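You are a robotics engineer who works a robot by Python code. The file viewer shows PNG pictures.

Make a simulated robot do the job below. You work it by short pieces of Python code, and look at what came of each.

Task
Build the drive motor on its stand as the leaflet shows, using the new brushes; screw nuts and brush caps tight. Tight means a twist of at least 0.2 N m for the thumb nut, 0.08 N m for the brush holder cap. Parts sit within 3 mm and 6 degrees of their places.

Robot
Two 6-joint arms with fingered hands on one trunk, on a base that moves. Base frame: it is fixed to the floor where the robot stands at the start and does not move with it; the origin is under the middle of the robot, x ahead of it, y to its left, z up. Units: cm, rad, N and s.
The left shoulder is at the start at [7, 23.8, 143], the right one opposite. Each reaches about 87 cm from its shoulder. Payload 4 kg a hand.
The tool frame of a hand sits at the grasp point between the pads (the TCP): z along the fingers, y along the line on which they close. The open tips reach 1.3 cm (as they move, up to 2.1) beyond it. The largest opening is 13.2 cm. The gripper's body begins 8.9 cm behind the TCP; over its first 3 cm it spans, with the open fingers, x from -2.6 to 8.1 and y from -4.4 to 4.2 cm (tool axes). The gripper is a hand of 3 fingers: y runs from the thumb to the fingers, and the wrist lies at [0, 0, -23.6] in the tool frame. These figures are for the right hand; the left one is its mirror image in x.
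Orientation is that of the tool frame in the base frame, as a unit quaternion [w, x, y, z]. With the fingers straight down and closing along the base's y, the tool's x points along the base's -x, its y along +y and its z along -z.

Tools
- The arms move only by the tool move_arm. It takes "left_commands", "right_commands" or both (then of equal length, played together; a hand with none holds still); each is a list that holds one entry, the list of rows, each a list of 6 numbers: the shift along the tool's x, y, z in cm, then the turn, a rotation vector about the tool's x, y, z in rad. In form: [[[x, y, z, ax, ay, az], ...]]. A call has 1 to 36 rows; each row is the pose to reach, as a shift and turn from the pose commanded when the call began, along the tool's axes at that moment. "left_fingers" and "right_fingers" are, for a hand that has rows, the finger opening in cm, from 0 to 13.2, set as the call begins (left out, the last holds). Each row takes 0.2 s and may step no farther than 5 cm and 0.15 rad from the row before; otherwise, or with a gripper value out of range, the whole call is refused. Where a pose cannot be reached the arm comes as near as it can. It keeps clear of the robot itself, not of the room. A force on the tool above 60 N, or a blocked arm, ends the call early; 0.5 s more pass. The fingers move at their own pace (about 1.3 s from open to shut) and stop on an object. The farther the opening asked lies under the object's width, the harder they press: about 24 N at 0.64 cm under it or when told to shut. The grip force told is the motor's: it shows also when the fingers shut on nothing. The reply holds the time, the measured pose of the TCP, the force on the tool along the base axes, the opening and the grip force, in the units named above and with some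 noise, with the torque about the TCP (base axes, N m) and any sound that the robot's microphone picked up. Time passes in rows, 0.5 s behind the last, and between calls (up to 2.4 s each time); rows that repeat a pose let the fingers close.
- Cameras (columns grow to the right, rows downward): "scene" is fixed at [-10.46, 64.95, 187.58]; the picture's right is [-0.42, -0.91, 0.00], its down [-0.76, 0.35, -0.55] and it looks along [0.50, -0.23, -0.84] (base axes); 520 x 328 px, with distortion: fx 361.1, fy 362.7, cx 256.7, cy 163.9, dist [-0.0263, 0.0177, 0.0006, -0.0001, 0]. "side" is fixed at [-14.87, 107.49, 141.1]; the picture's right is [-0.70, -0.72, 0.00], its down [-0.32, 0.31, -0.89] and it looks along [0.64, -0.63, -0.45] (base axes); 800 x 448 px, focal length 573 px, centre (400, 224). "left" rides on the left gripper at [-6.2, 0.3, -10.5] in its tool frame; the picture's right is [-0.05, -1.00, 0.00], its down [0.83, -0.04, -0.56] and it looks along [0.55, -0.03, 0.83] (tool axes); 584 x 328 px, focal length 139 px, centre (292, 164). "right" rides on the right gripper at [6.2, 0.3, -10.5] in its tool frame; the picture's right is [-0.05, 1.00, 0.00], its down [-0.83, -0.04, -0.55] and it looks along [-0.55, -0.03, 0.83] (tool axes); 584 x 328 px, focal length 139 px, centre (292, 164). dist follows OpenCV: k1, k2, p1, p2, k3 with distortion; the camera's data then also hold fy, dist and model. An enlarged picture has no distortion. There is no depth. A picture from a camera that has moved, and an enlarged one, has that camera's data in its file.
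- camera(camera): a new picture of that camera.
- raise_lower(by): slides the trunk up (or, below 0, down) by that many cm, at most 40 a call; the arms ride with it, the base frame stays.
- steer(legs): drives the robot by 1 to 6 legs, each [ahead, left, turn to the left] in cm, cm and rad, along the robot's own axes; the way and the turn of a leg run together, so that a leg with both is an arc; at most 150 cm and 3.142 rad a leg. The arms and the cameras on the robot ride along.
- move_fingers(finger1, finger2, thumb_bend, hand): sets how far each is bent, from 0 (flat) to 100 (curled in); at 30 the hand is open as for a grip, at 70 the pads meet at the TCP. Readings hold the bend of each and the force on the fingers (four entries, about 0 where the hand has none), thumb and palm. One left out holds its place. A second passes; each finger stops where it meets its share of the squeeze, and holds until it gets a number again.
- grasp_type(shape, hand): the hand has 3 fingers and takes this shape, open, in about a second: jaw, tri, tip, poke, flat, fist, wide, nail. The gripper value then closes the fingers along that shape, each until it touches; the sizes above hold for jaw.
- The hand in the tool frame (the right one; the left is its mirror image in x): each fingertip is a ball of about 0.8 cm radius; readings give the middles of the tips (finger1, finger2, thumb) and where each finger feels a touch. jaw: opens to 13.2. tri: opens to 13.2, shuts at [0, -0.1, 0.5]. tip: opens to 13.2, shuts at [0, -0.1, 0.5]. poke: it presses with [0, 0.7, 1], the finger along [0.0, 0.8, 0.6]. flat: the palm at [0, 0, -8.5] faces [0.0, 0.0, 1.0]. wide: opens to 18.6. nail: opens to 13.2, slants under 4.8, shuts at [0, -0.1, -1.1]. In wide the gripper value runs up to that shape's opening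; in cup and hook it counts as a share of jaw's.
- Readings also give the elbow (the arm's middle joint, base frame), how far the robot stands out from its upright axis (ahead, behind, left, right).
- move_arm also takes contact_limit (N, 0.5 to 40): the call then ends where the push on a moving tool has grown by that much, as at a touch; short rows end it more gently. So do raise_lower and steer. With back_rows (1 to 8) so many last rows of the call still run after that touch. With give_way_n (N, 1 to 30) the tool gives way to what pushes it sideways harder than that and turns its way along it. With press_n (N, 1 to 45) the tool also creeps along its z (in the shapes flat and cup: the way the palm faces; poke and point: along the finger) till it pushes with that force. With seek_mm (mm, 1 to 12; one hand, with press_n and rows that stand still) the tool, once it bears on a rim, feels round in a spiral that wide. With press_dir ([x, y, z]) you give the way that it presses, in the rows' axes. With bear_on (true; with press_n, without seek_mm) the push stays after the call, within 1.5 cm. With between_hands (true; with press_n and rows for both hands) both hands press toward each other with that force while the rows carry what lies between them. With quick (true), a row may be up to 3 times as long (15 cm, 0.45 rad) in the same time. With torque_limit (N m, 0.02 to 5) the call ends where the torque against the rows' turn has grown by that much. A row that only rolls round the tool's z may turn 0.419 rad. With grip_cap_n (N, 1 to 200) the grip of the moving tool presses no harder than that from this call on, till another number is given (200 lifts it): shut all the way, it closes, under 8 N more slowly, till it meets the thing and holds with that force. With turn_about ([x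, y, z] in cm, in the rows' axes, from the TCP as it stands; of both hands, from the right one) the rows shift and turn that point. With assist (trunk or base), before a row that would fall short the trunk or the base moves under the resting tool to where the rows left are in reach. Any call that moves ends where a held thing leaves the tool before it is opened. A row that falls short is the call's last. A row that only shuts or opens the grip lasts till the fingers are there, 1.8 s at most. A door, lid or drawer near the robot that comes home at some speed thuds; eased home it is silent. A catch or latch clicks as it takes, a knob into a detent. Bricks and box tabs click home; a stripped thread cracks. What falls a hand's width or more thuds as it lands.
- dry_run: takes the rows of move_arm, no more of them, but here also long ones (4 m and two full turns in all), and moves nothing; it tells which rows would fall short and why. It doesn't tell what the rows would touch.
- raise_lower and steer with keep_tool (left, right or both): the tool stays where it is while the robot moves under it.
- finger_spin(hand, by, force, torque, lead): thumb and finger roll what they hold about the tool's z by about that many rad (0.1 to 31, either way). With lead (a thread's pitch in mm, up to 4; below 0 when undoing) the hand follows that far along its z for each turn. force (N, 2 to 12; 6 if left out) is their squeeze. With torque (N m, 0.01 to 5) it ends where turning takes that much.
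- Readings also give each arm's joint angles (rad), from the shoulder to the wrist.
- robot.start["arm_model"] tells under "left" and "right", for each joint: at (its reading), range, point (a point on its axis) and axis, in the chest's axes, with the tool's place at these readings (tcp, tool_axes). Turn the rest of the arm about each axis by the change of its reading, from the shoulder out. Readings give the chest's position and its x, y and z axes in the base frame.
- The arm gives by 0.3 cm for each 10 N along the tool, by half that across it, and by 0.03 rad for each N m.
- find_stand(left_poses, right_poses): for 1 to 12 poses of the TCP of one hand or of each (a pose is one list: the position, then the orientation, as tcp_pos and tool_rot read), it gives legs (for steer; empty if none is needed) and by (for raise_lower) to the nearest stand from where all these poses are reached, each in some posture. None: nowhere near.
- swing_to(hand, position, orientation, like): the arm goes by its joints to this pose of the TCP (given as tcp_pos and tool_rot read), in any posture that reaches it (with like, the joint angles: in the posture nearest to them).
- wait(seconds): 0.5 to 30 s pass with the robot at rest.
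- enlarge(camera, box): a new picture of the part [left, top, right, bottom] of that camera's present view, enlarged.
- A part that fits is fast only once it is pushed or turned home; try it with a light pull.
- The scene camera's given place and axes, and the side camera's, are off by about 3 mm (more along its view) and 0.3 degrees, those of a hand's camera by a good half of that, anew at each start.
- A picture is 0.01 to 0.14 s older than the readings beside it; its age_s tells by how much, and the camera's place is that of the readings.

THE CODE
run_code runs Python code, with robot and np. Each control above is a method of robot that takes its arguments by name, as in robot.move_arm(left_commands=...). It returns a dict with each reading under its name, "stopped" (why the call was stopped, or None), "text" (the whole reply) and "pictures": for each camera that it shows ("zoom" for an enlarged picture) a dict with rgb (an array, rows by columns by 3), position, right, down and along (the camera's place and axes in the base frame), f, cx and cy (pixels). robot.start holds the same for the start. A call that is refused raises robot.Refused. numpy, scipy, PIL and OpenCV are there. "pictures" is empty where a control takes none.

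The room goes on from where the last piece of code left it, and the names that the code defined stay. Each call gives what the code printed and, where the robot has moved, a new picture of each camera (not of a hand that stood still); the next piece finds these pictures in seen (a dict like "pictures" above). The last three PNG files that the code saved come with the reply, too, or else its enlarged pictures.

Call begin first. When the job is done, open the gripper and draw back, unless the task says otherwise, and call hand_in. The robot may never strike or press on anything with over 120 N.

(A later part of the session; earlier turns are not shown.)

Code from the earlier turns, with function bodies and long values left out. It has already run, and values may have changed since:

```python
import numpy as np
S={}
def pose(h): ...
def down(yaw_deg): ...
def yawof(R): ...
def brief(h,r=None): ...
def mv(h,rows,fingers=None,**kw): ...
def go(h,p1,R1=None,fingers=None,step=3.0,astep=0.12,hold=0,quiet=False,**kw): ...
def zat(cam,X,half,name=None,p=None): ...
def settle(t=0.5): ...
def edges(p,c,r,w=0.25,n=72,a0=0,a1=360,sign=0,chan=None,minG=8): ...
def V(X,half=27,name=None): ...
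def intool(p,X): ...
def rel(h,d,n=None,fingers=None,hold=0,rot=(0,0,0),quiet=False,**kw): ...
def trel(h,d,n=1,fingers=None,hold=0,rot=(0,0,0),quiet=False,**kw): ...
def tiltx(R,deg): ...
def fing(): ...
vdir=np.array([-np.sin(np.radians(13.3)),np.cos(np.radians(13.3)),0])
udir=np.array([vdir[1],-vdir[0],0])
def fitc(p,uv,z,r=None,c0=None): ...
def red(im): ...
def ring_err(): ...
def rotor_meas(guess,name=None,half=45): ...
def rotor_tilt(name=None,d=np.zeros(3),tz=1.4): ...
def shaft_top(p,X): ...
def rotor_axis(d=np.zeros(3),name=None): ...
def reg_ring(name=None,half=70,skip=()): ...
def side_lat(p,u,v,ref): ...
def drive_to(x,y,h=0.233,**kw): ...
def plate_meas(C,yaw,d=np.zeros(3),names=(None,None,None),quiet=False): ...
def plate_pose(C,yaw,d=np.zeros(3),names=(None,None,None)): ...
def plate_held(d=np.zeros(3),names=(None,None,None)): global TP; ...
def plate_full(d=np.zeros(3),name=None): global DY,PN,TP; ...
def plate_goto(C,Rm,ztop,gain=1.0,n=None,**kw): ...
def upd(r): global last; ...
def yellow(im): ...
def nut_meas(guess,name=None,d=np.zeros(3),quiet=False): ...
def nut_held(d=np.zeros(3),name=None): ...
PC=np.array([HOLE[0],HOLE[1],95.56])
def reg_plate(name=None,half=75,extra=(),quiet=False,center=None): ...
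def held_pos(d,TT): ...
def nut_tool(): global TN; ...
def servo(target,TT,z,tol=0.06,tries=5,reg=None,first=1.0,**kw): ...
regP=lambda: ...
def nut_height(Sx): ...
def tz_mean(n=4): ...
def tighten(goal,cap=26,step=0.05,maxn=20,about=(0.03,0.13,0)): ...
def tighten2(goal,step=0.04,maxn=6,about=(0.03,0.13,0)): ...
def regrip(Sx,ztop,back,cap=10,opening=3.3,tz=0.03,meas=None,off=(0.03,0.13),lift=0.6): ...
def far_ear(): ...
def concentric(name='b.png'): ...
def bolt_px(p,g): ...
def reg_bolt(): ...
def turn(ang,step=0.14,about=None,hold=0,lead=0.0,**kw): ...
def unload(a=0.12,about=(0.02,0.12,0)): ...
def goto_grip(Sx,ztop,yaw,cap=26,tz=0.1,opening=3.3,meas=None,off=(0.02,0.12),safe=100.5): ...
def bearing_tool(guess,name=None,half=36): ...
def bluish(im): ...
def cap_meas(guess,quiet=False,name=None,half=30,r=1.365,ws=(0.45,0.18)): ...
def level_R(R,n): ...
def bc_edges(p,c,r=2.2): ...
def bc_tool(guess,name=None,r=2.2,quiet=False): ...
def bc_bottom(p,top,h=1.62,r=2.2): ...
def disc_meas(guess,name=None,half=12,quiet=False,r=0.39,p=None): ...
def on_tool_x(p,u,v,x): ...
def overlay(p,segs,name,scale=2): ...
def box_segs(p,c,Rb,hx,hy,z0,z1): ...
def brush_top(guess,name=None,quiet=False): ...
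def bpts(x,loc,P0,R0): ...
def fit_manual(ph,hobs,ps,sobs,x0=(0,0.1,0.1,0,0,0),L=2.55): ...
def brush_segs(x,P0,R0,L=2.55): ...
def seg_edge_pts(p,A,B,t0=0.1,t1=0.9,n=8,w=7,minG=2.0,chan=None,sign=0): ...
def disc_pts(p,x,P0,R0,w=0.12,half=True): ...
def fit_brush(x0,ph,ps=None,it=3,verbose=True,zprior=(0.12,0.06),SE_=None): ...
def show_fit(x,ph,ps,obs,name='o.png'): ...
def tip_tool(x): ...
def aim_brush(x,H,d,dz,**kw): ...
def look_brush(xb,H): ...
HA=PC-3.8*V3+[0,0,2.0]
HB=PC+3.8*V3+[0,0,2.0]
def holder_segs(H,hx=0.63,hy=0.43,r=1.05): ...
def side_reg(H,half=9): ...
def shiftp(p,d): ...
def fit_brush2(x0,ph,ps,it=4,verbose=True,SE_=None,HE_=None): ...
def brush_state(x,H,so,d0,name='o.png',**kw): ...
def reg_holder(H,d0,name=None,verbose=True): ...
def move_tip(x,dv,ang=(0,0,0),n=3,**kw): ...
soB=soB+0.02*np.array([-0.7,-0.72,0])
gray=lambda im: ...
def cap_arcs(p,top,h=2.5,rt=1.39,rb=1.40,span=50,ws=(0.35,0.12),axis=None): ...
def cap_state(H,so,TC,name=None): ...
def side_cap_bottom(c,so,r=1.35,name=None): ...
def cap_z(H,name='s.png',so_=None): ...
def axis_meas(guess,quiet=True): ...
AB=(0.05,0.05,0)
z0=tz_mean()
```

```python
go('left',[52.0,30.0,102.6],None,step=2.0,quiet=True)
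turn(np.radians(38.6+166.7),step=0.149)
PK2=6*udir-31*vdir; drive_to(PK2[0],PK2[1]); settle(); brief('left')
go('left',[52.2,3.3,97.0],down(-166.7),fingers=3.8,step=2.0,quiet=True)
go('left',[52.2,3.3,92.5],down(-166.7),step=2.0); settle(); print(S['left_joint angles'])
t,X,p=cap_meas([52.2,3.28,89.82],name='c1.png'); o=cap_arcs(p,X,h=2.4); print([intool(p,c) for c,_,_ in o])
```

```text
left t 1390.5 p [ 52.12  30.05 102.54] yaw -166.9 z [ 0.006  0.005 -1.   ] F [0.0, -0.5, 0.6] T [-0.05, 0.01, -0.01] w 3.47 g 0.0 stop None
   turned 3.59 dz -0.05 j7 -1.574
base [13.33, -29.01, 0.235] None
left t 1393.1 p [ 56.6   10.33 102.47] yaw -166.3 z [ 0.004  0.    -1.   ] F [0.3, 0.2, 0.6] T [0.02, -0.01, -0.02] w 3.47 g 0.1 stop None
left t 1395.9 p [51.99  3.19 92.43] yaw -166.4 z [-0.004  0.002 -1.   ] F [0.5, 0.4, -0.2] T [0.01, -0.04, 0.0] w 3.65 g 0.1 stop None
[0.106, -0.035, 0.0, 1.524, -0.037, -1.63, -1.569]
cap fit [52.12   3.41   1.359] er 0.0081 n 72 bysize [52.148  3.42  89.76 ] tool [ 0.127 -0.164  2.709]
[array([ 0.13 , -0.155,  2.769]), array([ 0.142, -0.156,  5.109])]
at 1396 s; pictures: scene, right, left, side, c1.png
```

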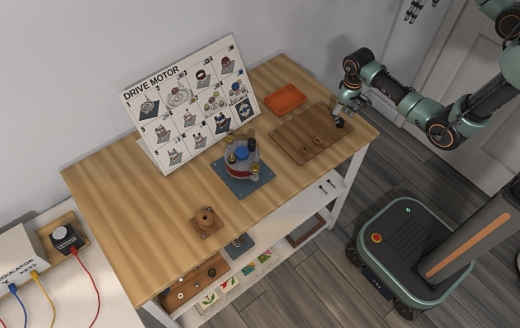

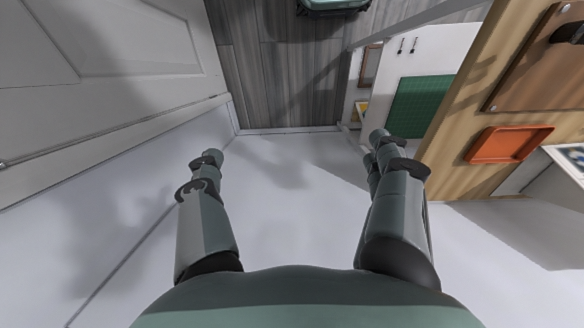

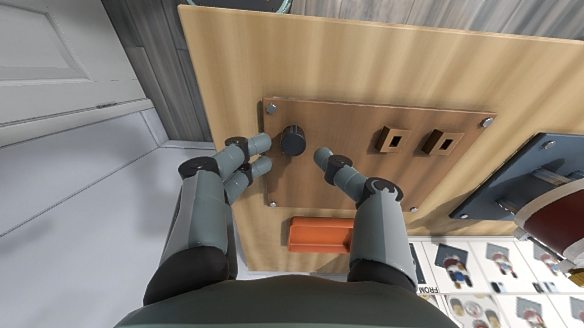

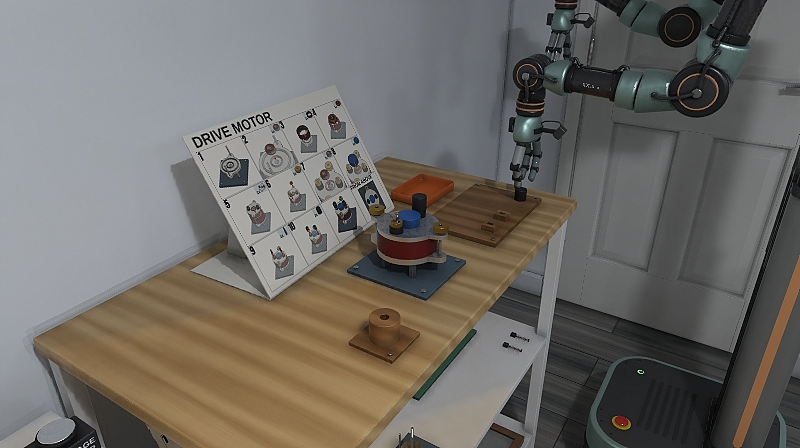

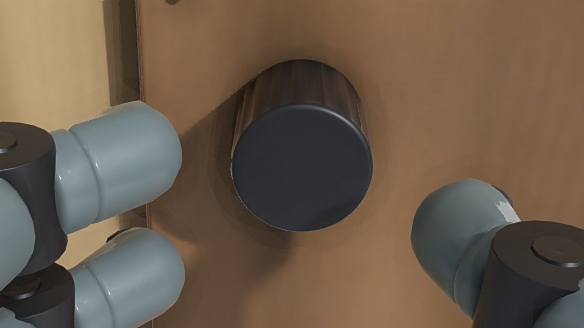

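```python
want=np.array([0.04,0.08,-0.12])
trel('left',t-want,6,contact_limit=3); settle()
for i in range(5):
    t,X,p=cap_meas([52.14,3.41,89.8],name='c1.png'); e=t-want; print(e)
    if np.hypot(*e[:2])<0.1 and abs(e[2])<0.12: break
    trel('left',e*0.8,2,quiet=True,contact_limit=3); settle()
trel('left',[0,0,0],1,fingers=0,hold=7,grip_cap_n=12); settle(); fing()
t,X,p=cap_meas(X); TC=t.copy()
rel('left',[0,0,2.0],n=4); settle(); fing()
P,R=pose('left'); t,X,p=cap_meas(P+R@TC,name='c2.png'); TC=t.copy(); o=cap_arcs(p,X,h=2.4); print([intool(p,c) for c,_,_ in o])
```

```text
left t 1398.0 p [52.27  3.48 89.57] yaw -166.4 z [-0.004  0.002 -1.   ] F [0.1, 0.1, -0.8] T [0.02, 0.02, 0.0] w 3.65 g 0.0 stop None
cap fit [52.156  3.392  1.364] er 0.0056 n 72 bysize [52.162  3.394 89.789] tool [ 0.023  0.164 -0.3  ]
[-0.017  0.084 -0.18 ]
cap fit [52.182  3.336  1.368] er 0.0053 n 72 bysize [52.17   3.332 89.819] tool [-0.013  0.139 -0.103]
[-0.053  0.059  0.017]
left t 1402.3 p [52.12  3.5  89.78] yaw -166.4 z [-0.002  0.002 -1.   ] F [0.5, 0.0, 0.8] T [-0.02, -0.03, -0.05] w 1.85 g 11.7 stop None
   tips [[-1.12, 1.95, 0.52], [1.18, 1.6, 0.61], [-0.02, -1.69, 0.34]] ff [6.1, 5.8, 0.0, 0.0, 11.4, 0.1] w 1.85 g 12.2
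cap fit [52.207  3.256  1.381] er 0.0104 n 59 bysize [52.135  3.238 89.942] tool [-0.076  0.227 -0.225]
left t 1403.9 p [52.14  3.47 91.78] yaw -166.4 z [-0.002  0.002 -1.   ] F [0.2, 0.7, 0.6] T [0.0, -0.06, 0.02] w 1.85 g 11.6 stop None
   tips [[-1.12, 1.95, 0.52], [1.18, 1.6, 0.61], [-0.02, -1.69, 0.34]] ff [6.1, 5.7, 0.0, 0.0, 11.3, 0.1] w 1.85 g 11.9
cap fit [52.145  3.256  1.358] er 0.0127 n 65 bysize [52.178  3.264 91.908] tool [-0.067  0.225 -0.19 ]
[array([-0.059,  0.212, -0.13 ]), array([-0.03 ,  0.165,  2.21 ])]
at 1404 s; pictures: scene, left, side, c1.png, c2.png
```

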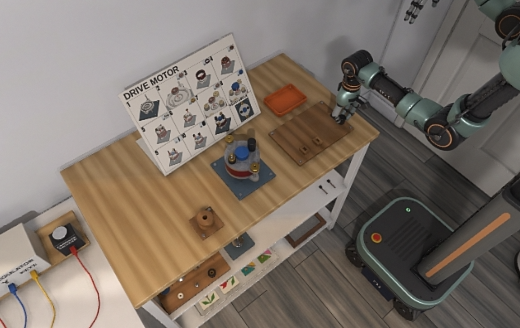

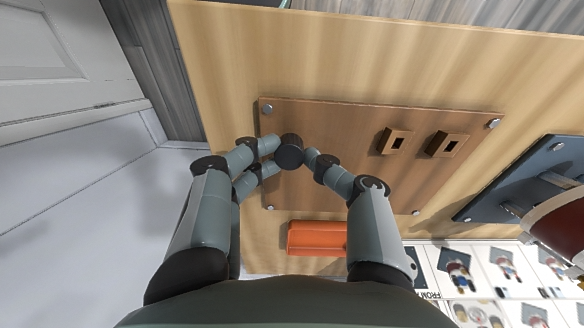

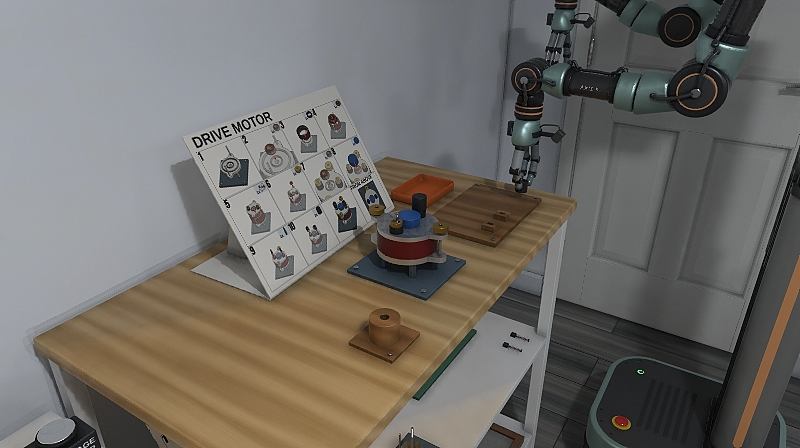

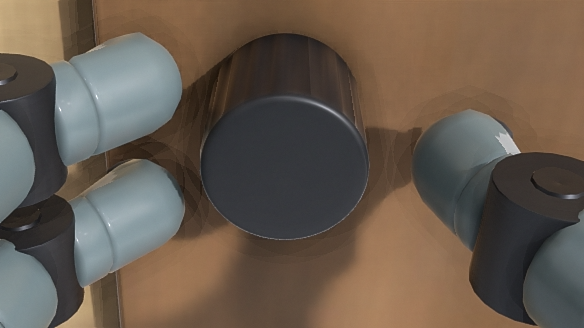

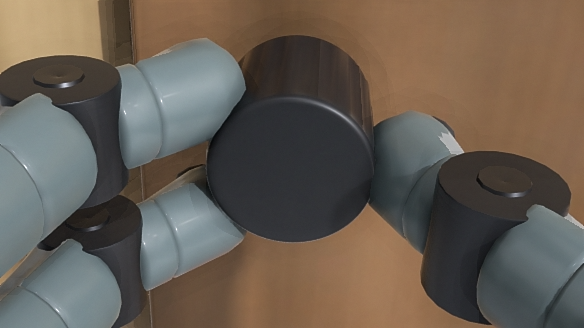

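```python
go('left',[54.5,4.0,102.4],down(-166.7),step=1.8,quiet=True)
SCR2=6*udir-5*vdir; drive_to(SCR2[0],SCR2[1]); settle(); brief('left')
W=53.5*udir+33.5*vdir
go('left',[W[0],W[1],102.6],down(-166.7),step=1.8)
turn(-4.0,step=0.14)
P,R=pose('left'); yw=yawof(R); Rk=tiltx(down(yw),-1.0); TCB=np.array([-0.03,0.165,2.23])
go('left',np.array([HB[0]-0.08,HB[1]-0.03,100.1])-Rk@TCB,Rk,step=1.2); settle(); fing(); print(S['left_joint angles'])
TC=np.array([-0.06,0.21,-0.19])
tt,tb,e,tbt,d=cap_state(HB,soB,TC,'s.png'); reg_plate('rp.png')
P,R=pose('left'); p=V(P+R@[0.1,0,1.0],34,'a.png')
```

```text
base [6.9, -3.68, 0.235] None
left t 1409.2 p [ 48.22  29.54 102.32] yaw -166.4 z [-0.002  0.002 -1.   ] F [0.5, -0.2, 0.5] T [0.02, 0.01, -0.02] w 1.79 g 11.7 stop None
left t 1412.1 p [ 44.3   44.9  102.55] yaw -166.4 z [-0.002 -0.    -1.   ] F [0.3, -1.3, -0.3] T [0.01, -0.03, 0.0] w 1.79 g 12.1 stop None
left t 1418.3 p [ 44.43  44.86 102.47] yaw 62.5 z [ 0.002 -0.003 -1.   ] F [-1.2, 0.4, 0.3] T [-0.04, -0.02, 0.01] w 1.79 g 12.2 stop None
   turned -4.00 dz -0.08 j7 2.443
left t 1419.8 p [ 48.88  45.77 102.39] yaw 62.5 z [-0.012  0.009 -1.   ] F [0.3, 0.2, 0.3] T [-0.02, 0.02, 0.01] w 1.75 g 12.2 stop None
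   tips [[-1.18, 1.86, 0.52], [1.18, 1.6, 0.61], [-0.02, -1.69, 0.34]] ff [7.5, 5.1, 0.0, 0.0, 10.9, 0.0] w 1.75 g 12.4
[0.38, 0.361, 0.0, 1.401, 0.33, -1.798, 2.365]
  top tool [-0.083  0.188 -0.13 ] 0.003 bottom tool [-0.1    0.142  2.209] 0.009 | hand est [-0.073 -0.002  2.721] side est [-0.276  0.167  2.721] 0.011 tri [-0.089 -0.036  2.601] [0.019, 0.019] tri tool [-0.061  0.139  2.33 ]
  regPlate shift [ 0.076  0.106 -0.047] r 5.615 er 0.0086 29
at 1420 s; pictures: scene, right, left, side, s.png, rp.png, a.png
```

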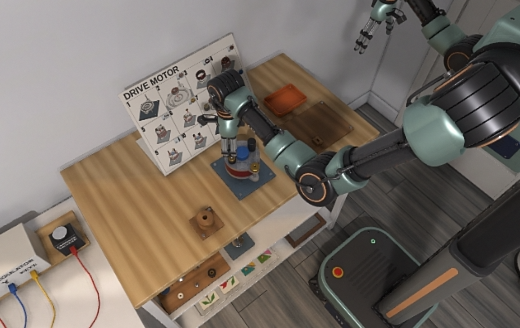

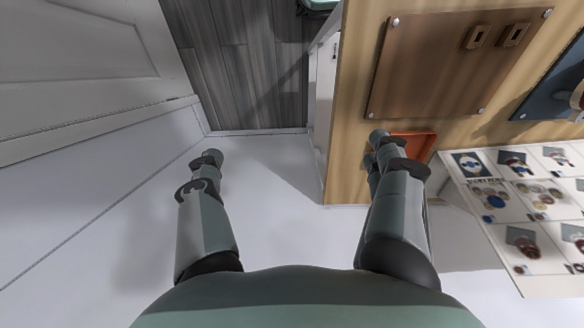

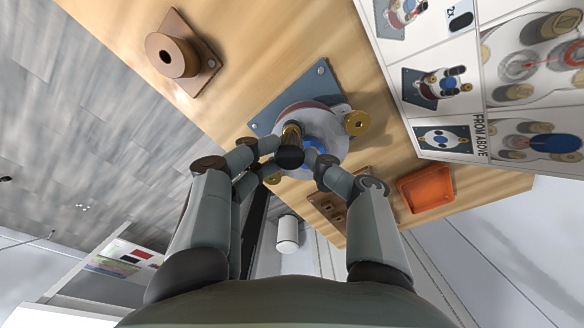

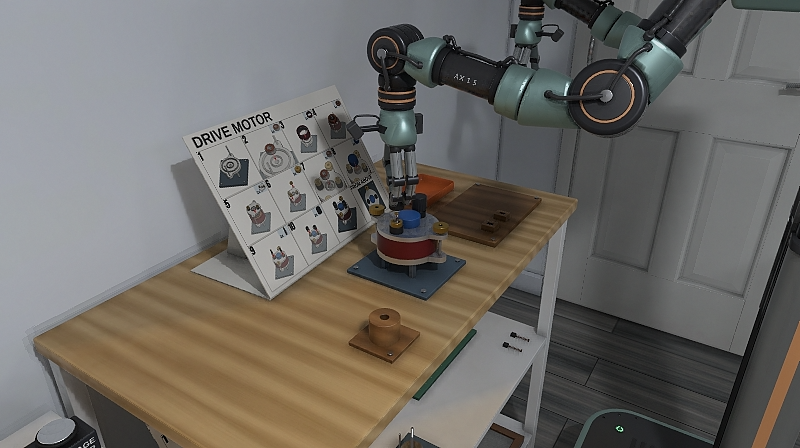

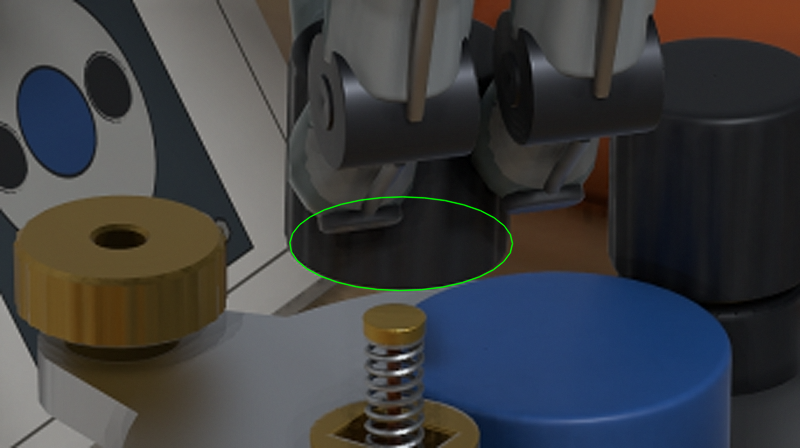

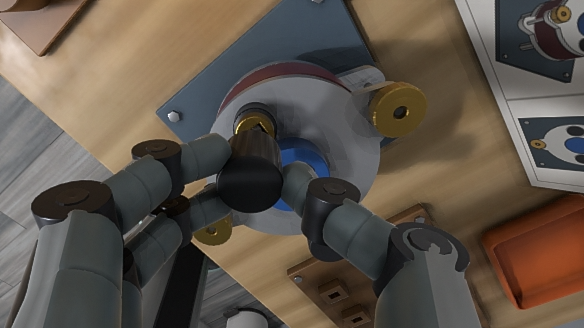

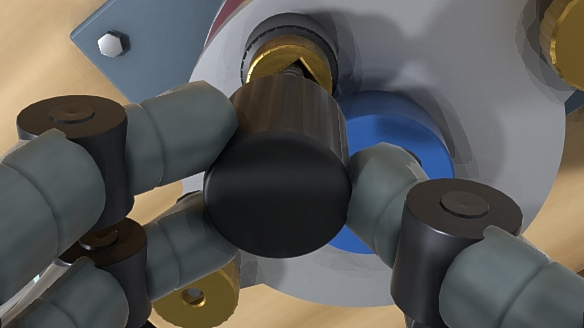

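```python
def reg_collar(H,d0,name=None,span=60):
    d=np.array(d0,float); p0=V(H-d,20)
    for w in (0.25,0.1):
        p=shiftp(p0,d); c=np.array([H[0],H[1],95.56]); v=p['position']-c; a=np.degrees(np.arctan2(v[1],v[0]))
        e=edges(p,c,1.25,w,n=40,a0=a-span,a1=a+span,sign=1,chan=gray,minG=10); f,er=fitc(p,e,c[2],r=1.25,c0=c); d[:2]+=H[:2]-f[:2]
    print('  regCollar',d,round(er,4),len(e))
    if name:
        an=np.linspace(0,2*np.pi,33); cc=[c+1.25*np.array([np.cos(t),np.sin(t),0]) for t in an]
        overlay(shiftp(p0,d),holder_segs(H)+list(zip(cc[:-1],cc[1:])),name,2)
    return d
d=reg_plate(); dc=reg_collar(HB,d,'h.png')
```

```text
regPlate shift [ 0.076  0.105 -0.049] r 5.616 er 0.0079 30
  regCollar [ 0.033  0.121 -0.049] 0.0054 29
at 1420 s; pictures: h.png
```

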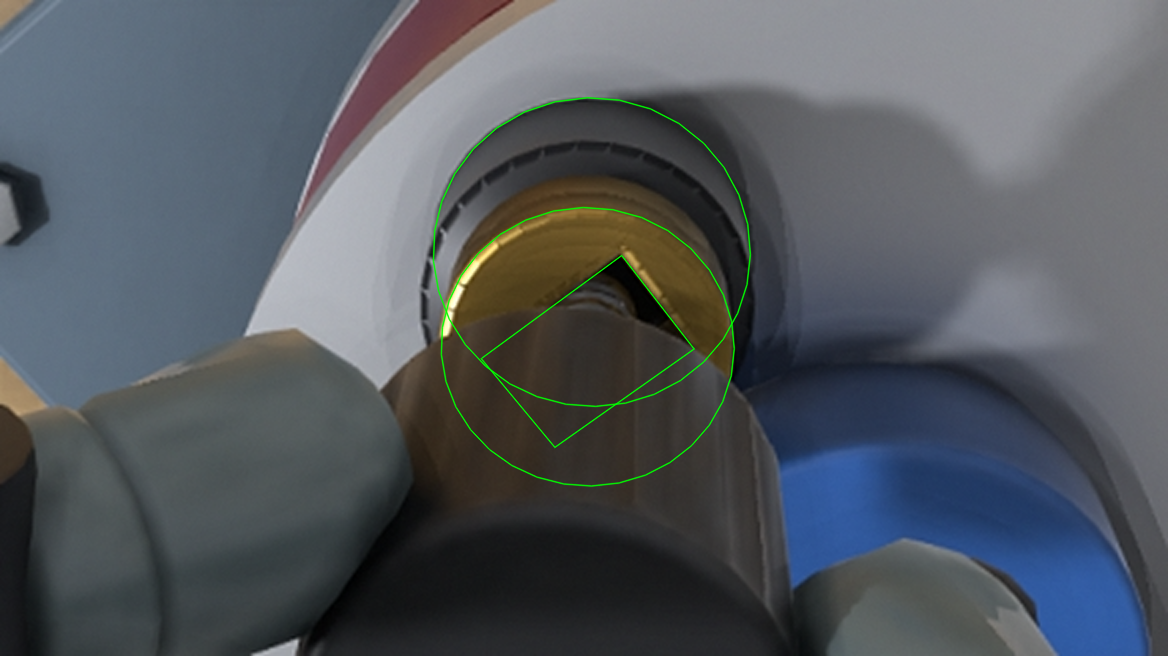

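```python
TCB=np.array([-0.065,0.14,2.28]); dcur=[np.array([0.04,0.11,-0.02])]
def regB():
    dcur[0]=reg_collar(HB,dcur[0]); return dcur[0]
e=servo(HB,TCB,HB[2]+0.35,tol=0.05,tries=6,reg=regB,contact_limit=3); brief('left')
z=zat('side',HB+[0,0,0.6],14,'s.png'); reg_collar(HB,dcur[0],'h.png')
```

```text
regCollar [ 0.036  0.128 -0.02 ] 0.0072 30
  servo err [ 0.127  0.012 -2.326]
  regCollar [ 0.004  0.102 -0.02 ] 0.0083 32
  servo err [ 0.036 -0.127  0.07 ]
  regCollar [-0.046  0.087 -0.02 ] 0.0323 36
  servo err [ 0.073 -0.009  0.09 ]
  regCollar [-0.049  0.088 -0.02 ] 0.0322 36
  servo err [ 0.076 -0.021  0.085]
  regCollar [-0.125  0.049 -0.02 ] 0.0287 36
  servo err [0.007 0.001 0.034]
left t 1425.7 p [ 49.22  45.77 100.09] yaw 62.5 z [-0.012  0.009 -1.   ] F [-0.4, 0.1, -0.7] T [0.0, 0.01, 0.04] w 1.75 g 12.3 stop None
  regCollar [-0.062  0.05  -0.02 ] 0.013 37
at 1426 s; pictures: scene, left, side, s.png, h.png
```

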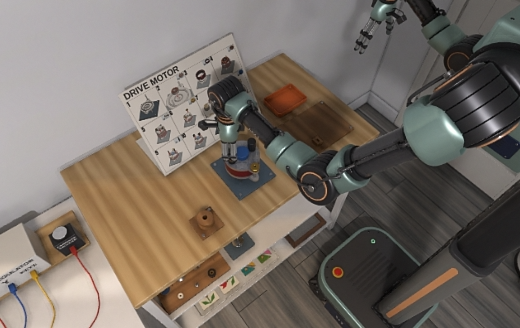

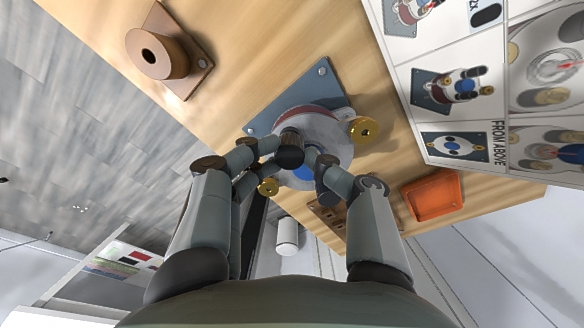

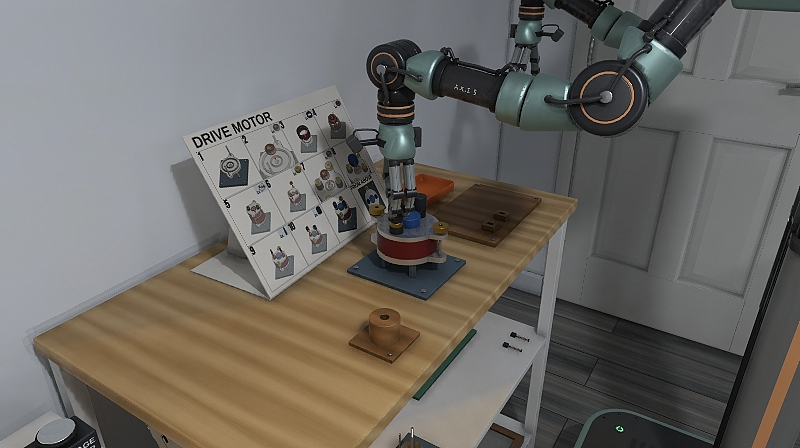

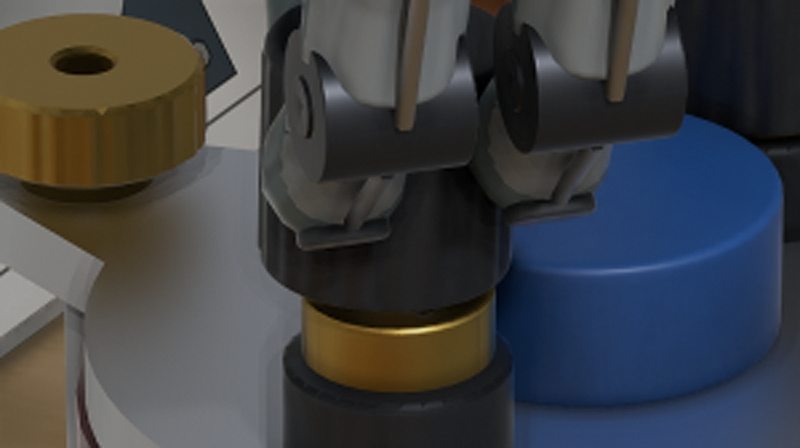

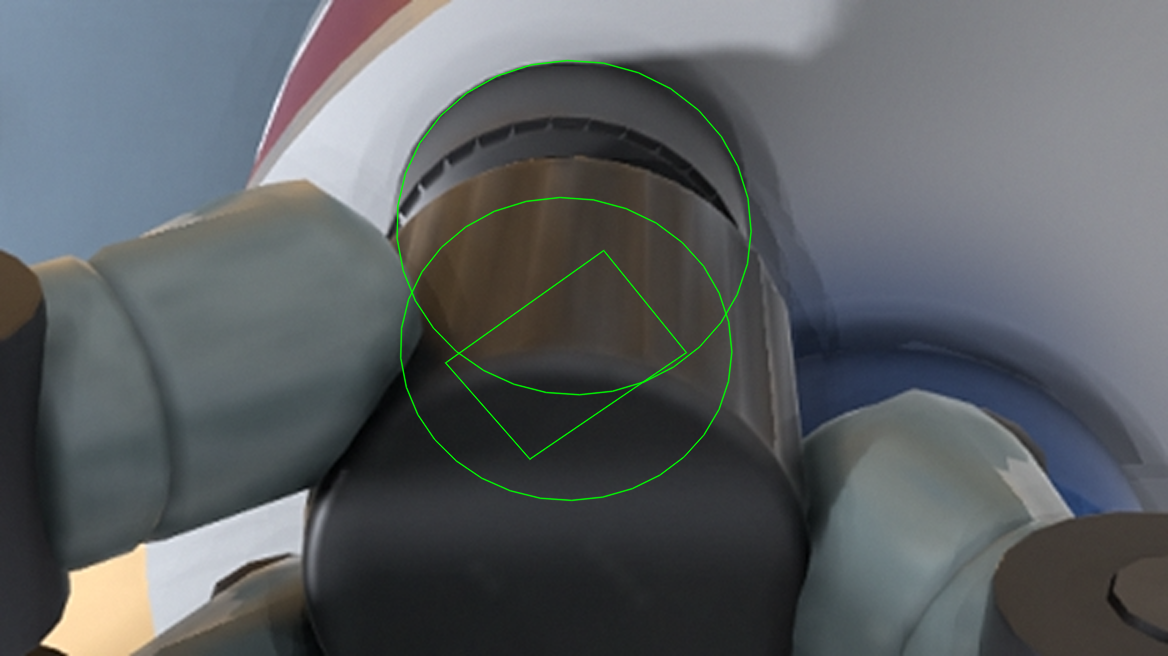

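```python
rel('left',[-0.12,-0.08,0],n=2,contact_limit=3); settle()
z=zat('side',HB+[0,0,0.6],14,'s.png'); d=reg_plate(); X,p=held_pos(d,TCB); print(X-HB)
c=np.array([HB[0],HB[1],95.56]); an=np.linspace(0,2*np.pi,33)
def ring(c,r): cc=[np.array(c)+r*np.array([np.cos(t),np.sin(t),0]) for t in an]; return list(zip(cc[:-1],cc[1:]))
overlay(shiftp(V(HB-d,20),d),ring(c,1.25)+ring(X,1.35),'h.png',2)
```

```text
left t 1426.4 p [ 49.06  45.8  100.05] yaw 62.5 z [-0.012  0.009 -1.   ] F [0.3, -0.1, -0.2] T [0.01, -0.04, 0.0] w 1.75 g 11.5 stop None
  regPlate shift [0.    0.089 0.115] r 5.558 er 0.0128 34
[0.006 0.005 0.41 ]
at 1427 s; pictures: scene, side, s.png, h.png
```

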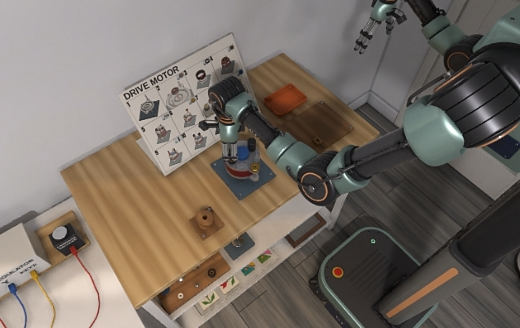

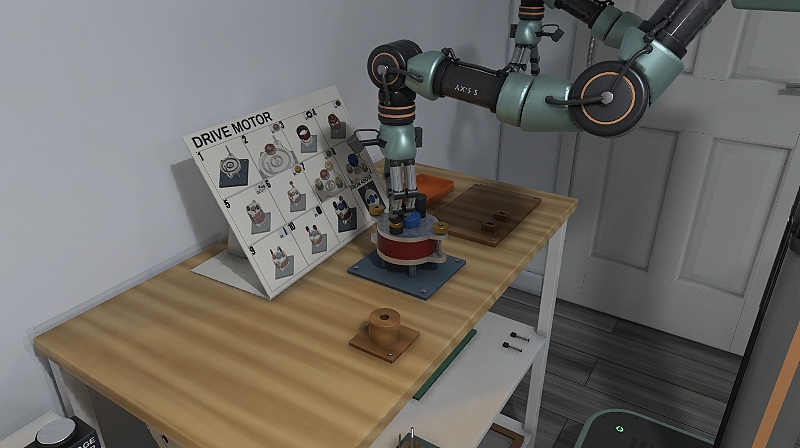

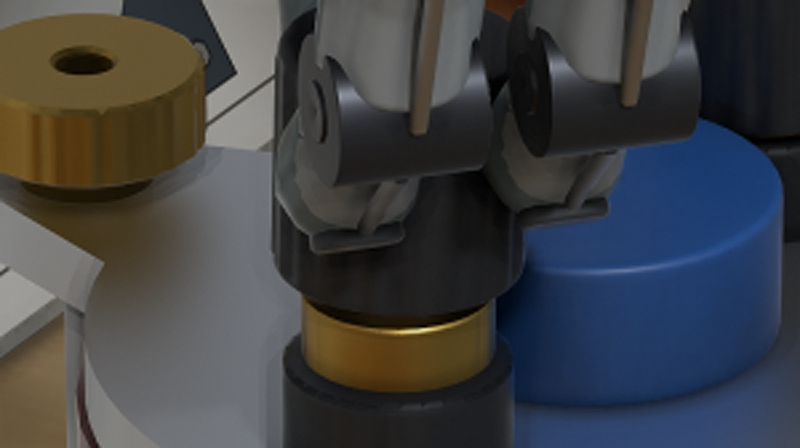

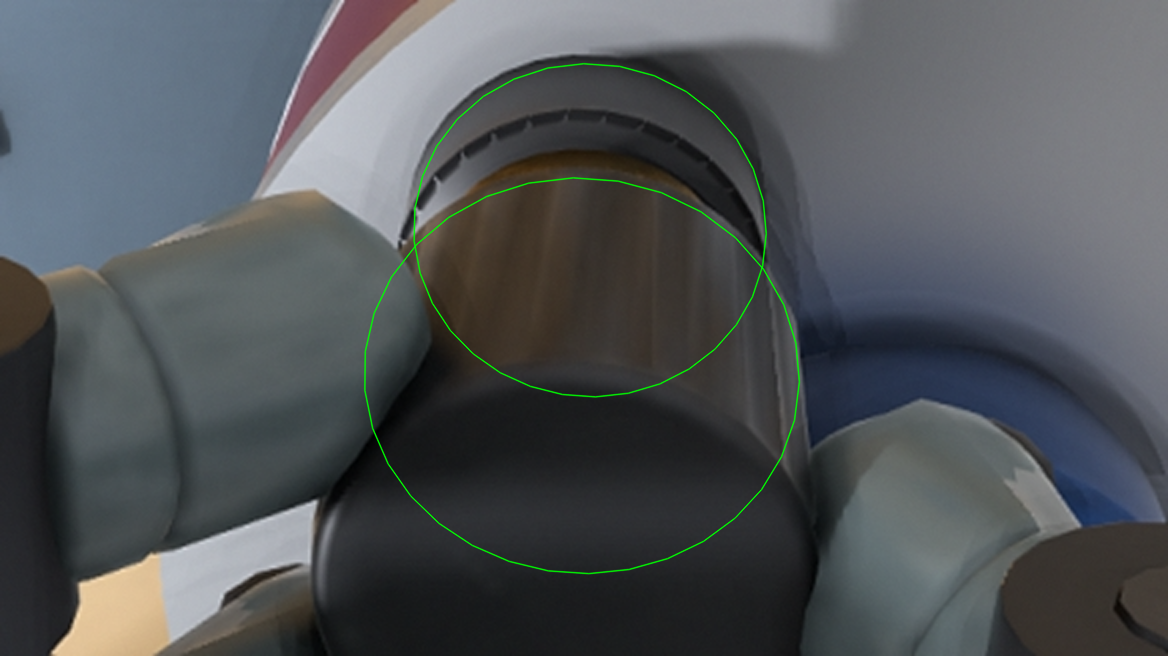

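```python
rel('left',[0,0,-1.2],n=12,contact_limit=3); settle(); fing(); print(S['left_mean force']); cap_z(HB)
```

```text
left t 1428.8 p [49.06 45.83 99.59] yaw 62.5 z [-0.012  0.009 -1.   ] F [0.8, -0.1, -1.2] T [-0.03, -0.02, 0.0] w 1.75 g 11.5 stop stopped in row 7 (left hand): the force on the tool changed by as much as was asked; the commanded pose now lies on the row's line, as far along as the tool got
   tips [[-1.18, 1.86, 0.52], [1.18, 1.6, 0.61], [-0.02, -1.69, 0.34]] ff [7.1, 5.6, 0.0, 0.0, 11.7, 0.0] w 1.75 g 12.0
[0.53, -0.08, -1.22]
   cap bottom over brass top (by TCP): -0.22
at 1429 s; pictures: scene, left, side, s.png
```

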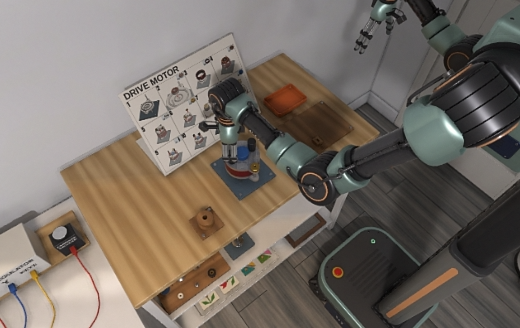

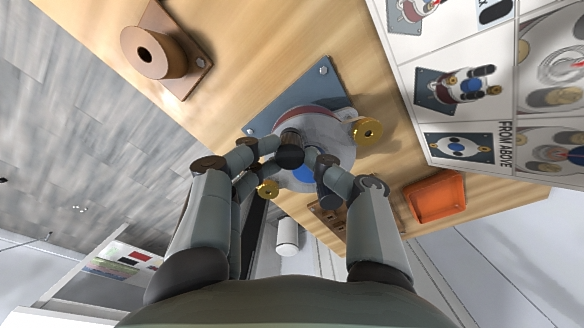

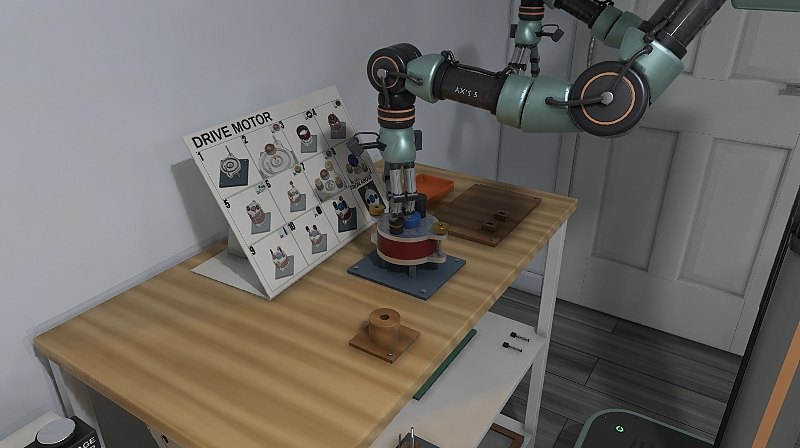

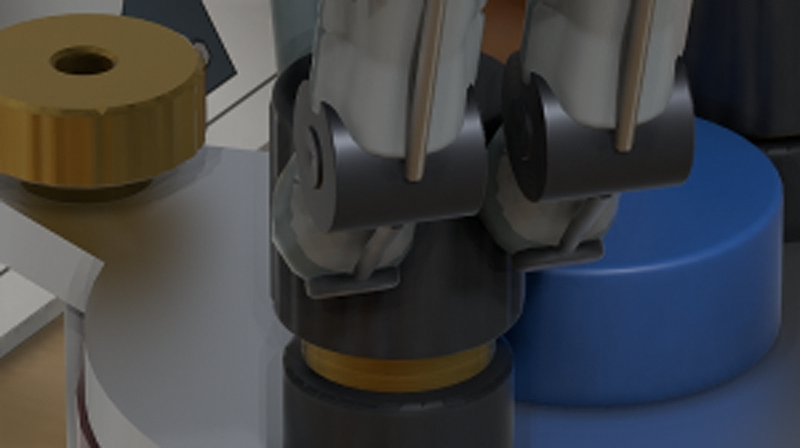

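```python
def turnv(ang,step=0.14,about=None,lead=0.0,**kw):
    P,R=pose('left'); ax=R.T@np.array([0,0,-1.]); n=int(np.ceil(abs(ang)/step))
    rows=[[float(q) for q in np.r_[ax*lead*ang/(2*np.pi)*(i+1)/n,ax*ang*(i+1)/n]] for i in range(n)]
    q0=S['left_joint angles'][6]; z0=S['left_tcp_pos'][2]
    if about is not None: kw['turn_about']=[float(a) for a in about]
    r=mv('left',rows,**kw); brief('left'); print('   turned %.2f dz %.2f'%(q0-S['left_joint angles'][6],S['left_tcp_pos'][2]-z0),'j7',S['left_joint angles'][6]); return r
AB=(-0.07,0.17,0.5)
r=turnv(2.5,step=0.13,about=AB,press_n=2,torque_limit=0.08); settle(); print(S['left_mean force'],tz_mean(2))
if not r['stopped']:
    r=turnv(2.55,step=0.13,about=AB,press_n=2,torque_limit=0.08); settle(); fing(); print(S['left_mean force'],tz_mean(2))
cap_z(HB)
```

```text
left t 1433.8 p [48.61 46.07 99.47] yaw -80.8 z [ 0.011  0.004 -1.   ] F [-0.9, 2.1, 2.7] T [-0.02, 0.0, 0.04] w 1.76 g 12.4 stop None
   turned 2.50 dz -0.12 j7 -0.155
[-1.65, 1.79, 2.9] 0.02
left t 1439.7 p [49.2  46.05 99.4 ] yaw 132.9 z [-0.007 -0.012 -1.   ] F [2.5, 1.6, 2.8] T [0.03, -0.04, 0.03] w 1.71 g 11.8 stop None
   turned 2.56 dz -0.06 j7 -2.719
   tips [[-1.19, 1.84, 0.43], [1.25, 1.58, 0.55], [-0.02, -1.69, 0.34]] ff [6.8, 5.7, 0.1, 0.0, 12.6, 0.0] w 1.71 g 12.3
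[2.04, 1.57, 2.62] -0.005
   cap bottom over brass top (by TCP): -0.42
at 1441 s; pictures: scene, left, side, s.png
```

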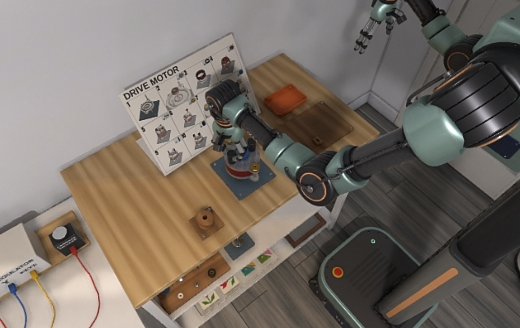

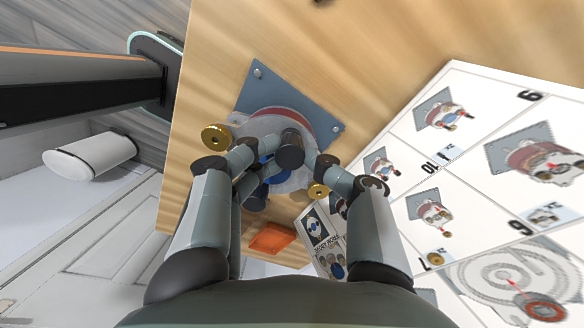

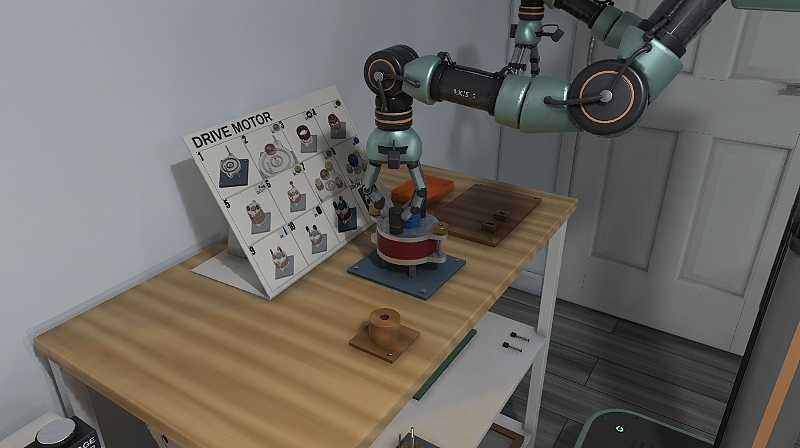

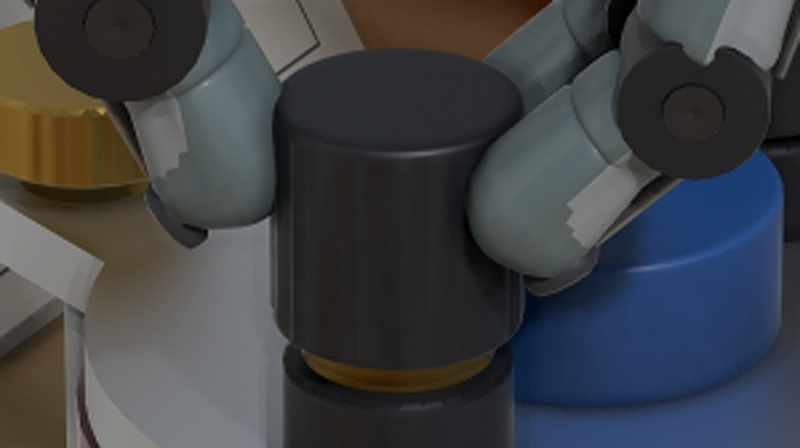

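```python
def captop_meas(guess,quiet=True):
    g=np.array(guess,float)-[0.03,0.08,0.06]; p=V(g,28); c=g.copy(); v=p['position']-c; a=np.degrees(np.arctan2(v[1],v[0]))+180
    for w in (0.4,0.12):
        e=edges(p,c,1.39,w,n=50,a0=a-55,a1=a+55,sign=0,minG=10); f,er=fitc(p,e,c[2],r=1.39,c0=c); c[:2]=f[:2]
    X=c+[0,0,0.06]; print('     top fit',X,round(er,4),len(e)); return intool(p,X),X,p
def regrip2(H,ztop,back,cap,tz=-0.08,off=(0.03,0.1)):
    trel('left',[0,0,0],1,fingers=3.5,hold=3,quiet=True)
    P,R=pose('left'); go('left',P+[0,0,0.5],down(yawof(R)),step=0.3,quiet=True)
    turnv(-back,step=0.149,about=[off[0],off[1],0])
    for i in range(4):
        settle(); t,X,p=captop_meas([H[0],H[1],ztop]); e=t-[off[0],off[1],tz]; print('   centring',e)
        assert np.hypot(*e[:2])<0.6
        if (np.hypot(*e[:2])<0.1 and abs(e[2])<0.1) or i==3: break
        trel('left',e*(1 if i==0 else 0.7),3,quiet=True,contact_limit=6)
    trel('left',[0,0,0],1,fingers=0,hold=6,grip_cap_n=cap,quiet=True); settle(); fing(); print(S['left_mean force'])
regrip2(HB,99.54,5.15,12)
AB=(0.03,0.1,0)
r=turnv(5.1,step=0.145,about=AB,press_n=2,torque_limit=0.07); settle(); fing(); print(S['left_mean force'],tz_mean(2)); cap_z(HB)
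```

```text
left t 1451.2 p [49.02 45.9  99.81] yaw 68.2 z [-0.002  0.006 -1.   ] F [0.2, 0.2, 0.7] T [-0.01, 0.02, 0.01] w 3.47 g 0.1 stop None
   turned -5.15 dz -0.04 j7 2.445
     top fit [48.838 45.835 99.54 ] 0.0035 50
   centring [0.093 0.067 0.356]
     top fit [48.819 45.766 99.54 ] 0.0029 50
   centring [0.082 0.074 0.075]
     top fit [48.865 45.784 99.54 ] 0.0037 50
   centring [-0.021 -0.074 -0.035]
   tips [[-1.25, 1.69, 0.56], [1.15, 1.58, 0.48], [-0.02, -1.78, 0.37]] ff [5.5, 3.0, 0.0, 0.1, 9.6, 0.0] w 1.77 g 8.2
[1.19, 0.13, 0.04]
left t 1465.0 p [49.   45.99 99.29] yaw 136.0 z [ 0.003  0.003 -1.   ] F [3.6, 1.1, 2.8] T [0.0, 0.0, 0.02] w 1.62 g 11.5 stop None
   turned 5.10 dz -0.06 j7 -2.66
   tips [[-1.21, 1.52, 0.62], [1.18, 1.51, 0.51], [0.05, -1.86, 0.53]] ff [6.6, 6.6, 0.0, 0.1, 13.9, 0.0] w 1.62 g 11.9
[3.13, 1.04, 2.1] 0.01
   cap bottom over brass top (by TCP): -0.52
at 1466 s; pictures: scene, side, s.png
```

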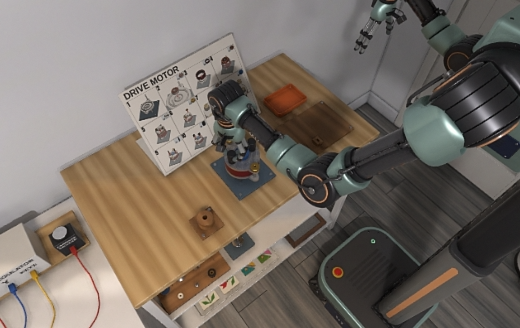

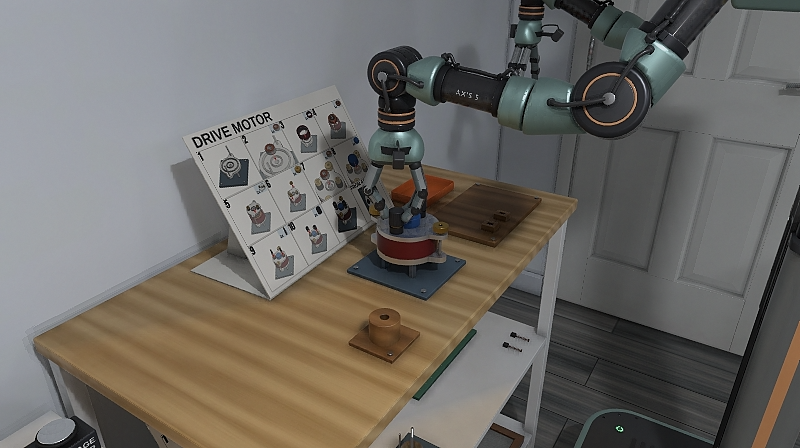

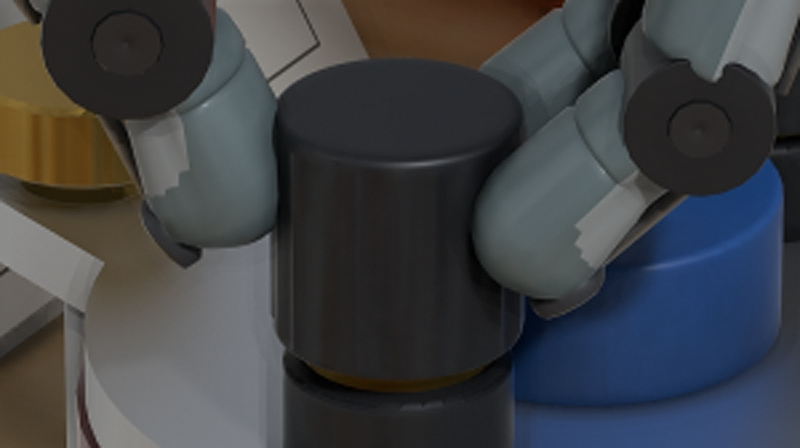

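```python
regrip2(HB,99.41,5.1,14)
r=turnv(4.5,step=0.145,about=AB,press_n=1.5,torque_limit=0.07); settle(); fing(); print(S['left_mean force'],tz_mean(2)); cap_z(HB)
regrip2(HB,99.30,4.5,18); settle(1.0); z0=tz_mean(); print('zero',z0)
for k in range(5):
    r=turnv(0.6,step=0.06,about=AB,lead=0.15,torque_limit=0.07); t=tz_mean(2); print('Tz',t,S['left_mean force'])
    if r['stopped'] or t>0.06: break
fing(); cap_z(HB,'s2.png')
```

```text
left t 1477.2 p [48.9  45.73 99.69] yaw 68.4 z [-0.001 -0.003 -1.   ] F [0.4, -0.5, -0.6] T [0.01, 0.01, 0.03] w 3.55 g 0.0 stop None
   turned -5.11 dz 0.16 j7 2.449
     top fit [48.843 45.776 99.41 ] 0.0044 50
   centring [-0.085 -0.083  0.339]
     top fit [48.839 45.797 99.41 ] 0.004 50
   centring [-0.018 -0.039 -0.028]
   tips [[-1.14, 1.74, 0.53], [1.19, 1.55, 0.48], [0.02, -1.96, 0.43]] ff [4.7, 4.6, 0.0, 0.0, 8.8, 0.0] w 1.95 g 9.5
[0.09, 0.43, 0.11]
left t 1488.8 p [48.85 46.12 99.03] yaw 170.0 z [ 0.004 -0.004 -1.   ] F [1.3, 2.4, -0.2] T [0.04, 0.01, 0.02] w 1.94 g 13.5 stop None
   turned 4.51 dz -0.31 j7 -2.065
   tips [[-1.24, 1.53, 0.42], [1.13, 1.51, 0.42], [0.02, -1.96, 0.43]] ff [5.7, 8.2, 0.0, 0.0, 13.8, 0.0] w 1.99 g 14.2
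[1.63, 1.86, 0.5] 0.02
   cap bottom over brass top (by TCP): -0.79
left t 1499.4 p [48.96 45.96 99.57] yaw 68.2 z [-0.009 -0.001 -1.   ] F [0.7, 0.0, 0.1] T [0.05, -0.02, 0.01] w 3.52 g 0.1 stop None
   turned -4.50 dz -0.01 j7 2.44
     top fit [48.869 45.849 99.3  ] 0.0034 50
   centring [ 0.033 -0.027  0.414]
     top fit [48.849 45.765 99.3  ] 0.0026 50
   centring [-0.01   0.062 -0.025]
   tips [[-1.21, 1.86, 0.49], [1.22, 1.73, 0.35], [0.0, -1.63, 0.38]] ff [9.5, 7.3, 0.0, 0.0, 17.8, 0.0] w 1.92 g 17.6
[1.74, -0.87, 0.0]
zero 8.673617379884035e-19
left t 1510.1 p [48.98 45.65 99.04] yaw 33.7 z [-0.005  0.009 -1.   ] F [0.1, -2.2, 1.0] T [-0.01, -0.02, 0.02] w 1.92 g 18.3 stop None
   turned 0.59 dz -0.04 j7 1.84
Tz 0.004999999999999999 [-0.22, -1.46, -0.36]
left t 1513.4 p [48.65 45.71 99.1 ] yaw 13.3 z [-0.     0.004 -1.   ] F [-3.2, -1.8, 0.0] T [0.0, -0.02, 0.09] w 1.81 g 18.5 stop stopped in row 7 (left hand): the torque grew by the amount asked; the commanded pose is now the measured one
   turned 0.35 dz 0.05 j7 1.487
Tz 0.05 [-2.72, -0.84, -0.18]
   tips [[-1.23, 1.92, 0.57], [1.28, 1.64, 0.42], [0.06, -1.58, 0.42]] ff [8.2, 9.7, 0.0, 0.0, 15.4, 0.0] w 1.81 g 18.3
   cap bottom over brass top (by TCP): -0.71
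at 1514 s; pictures: scene, left, side, s.png, s2.png
```

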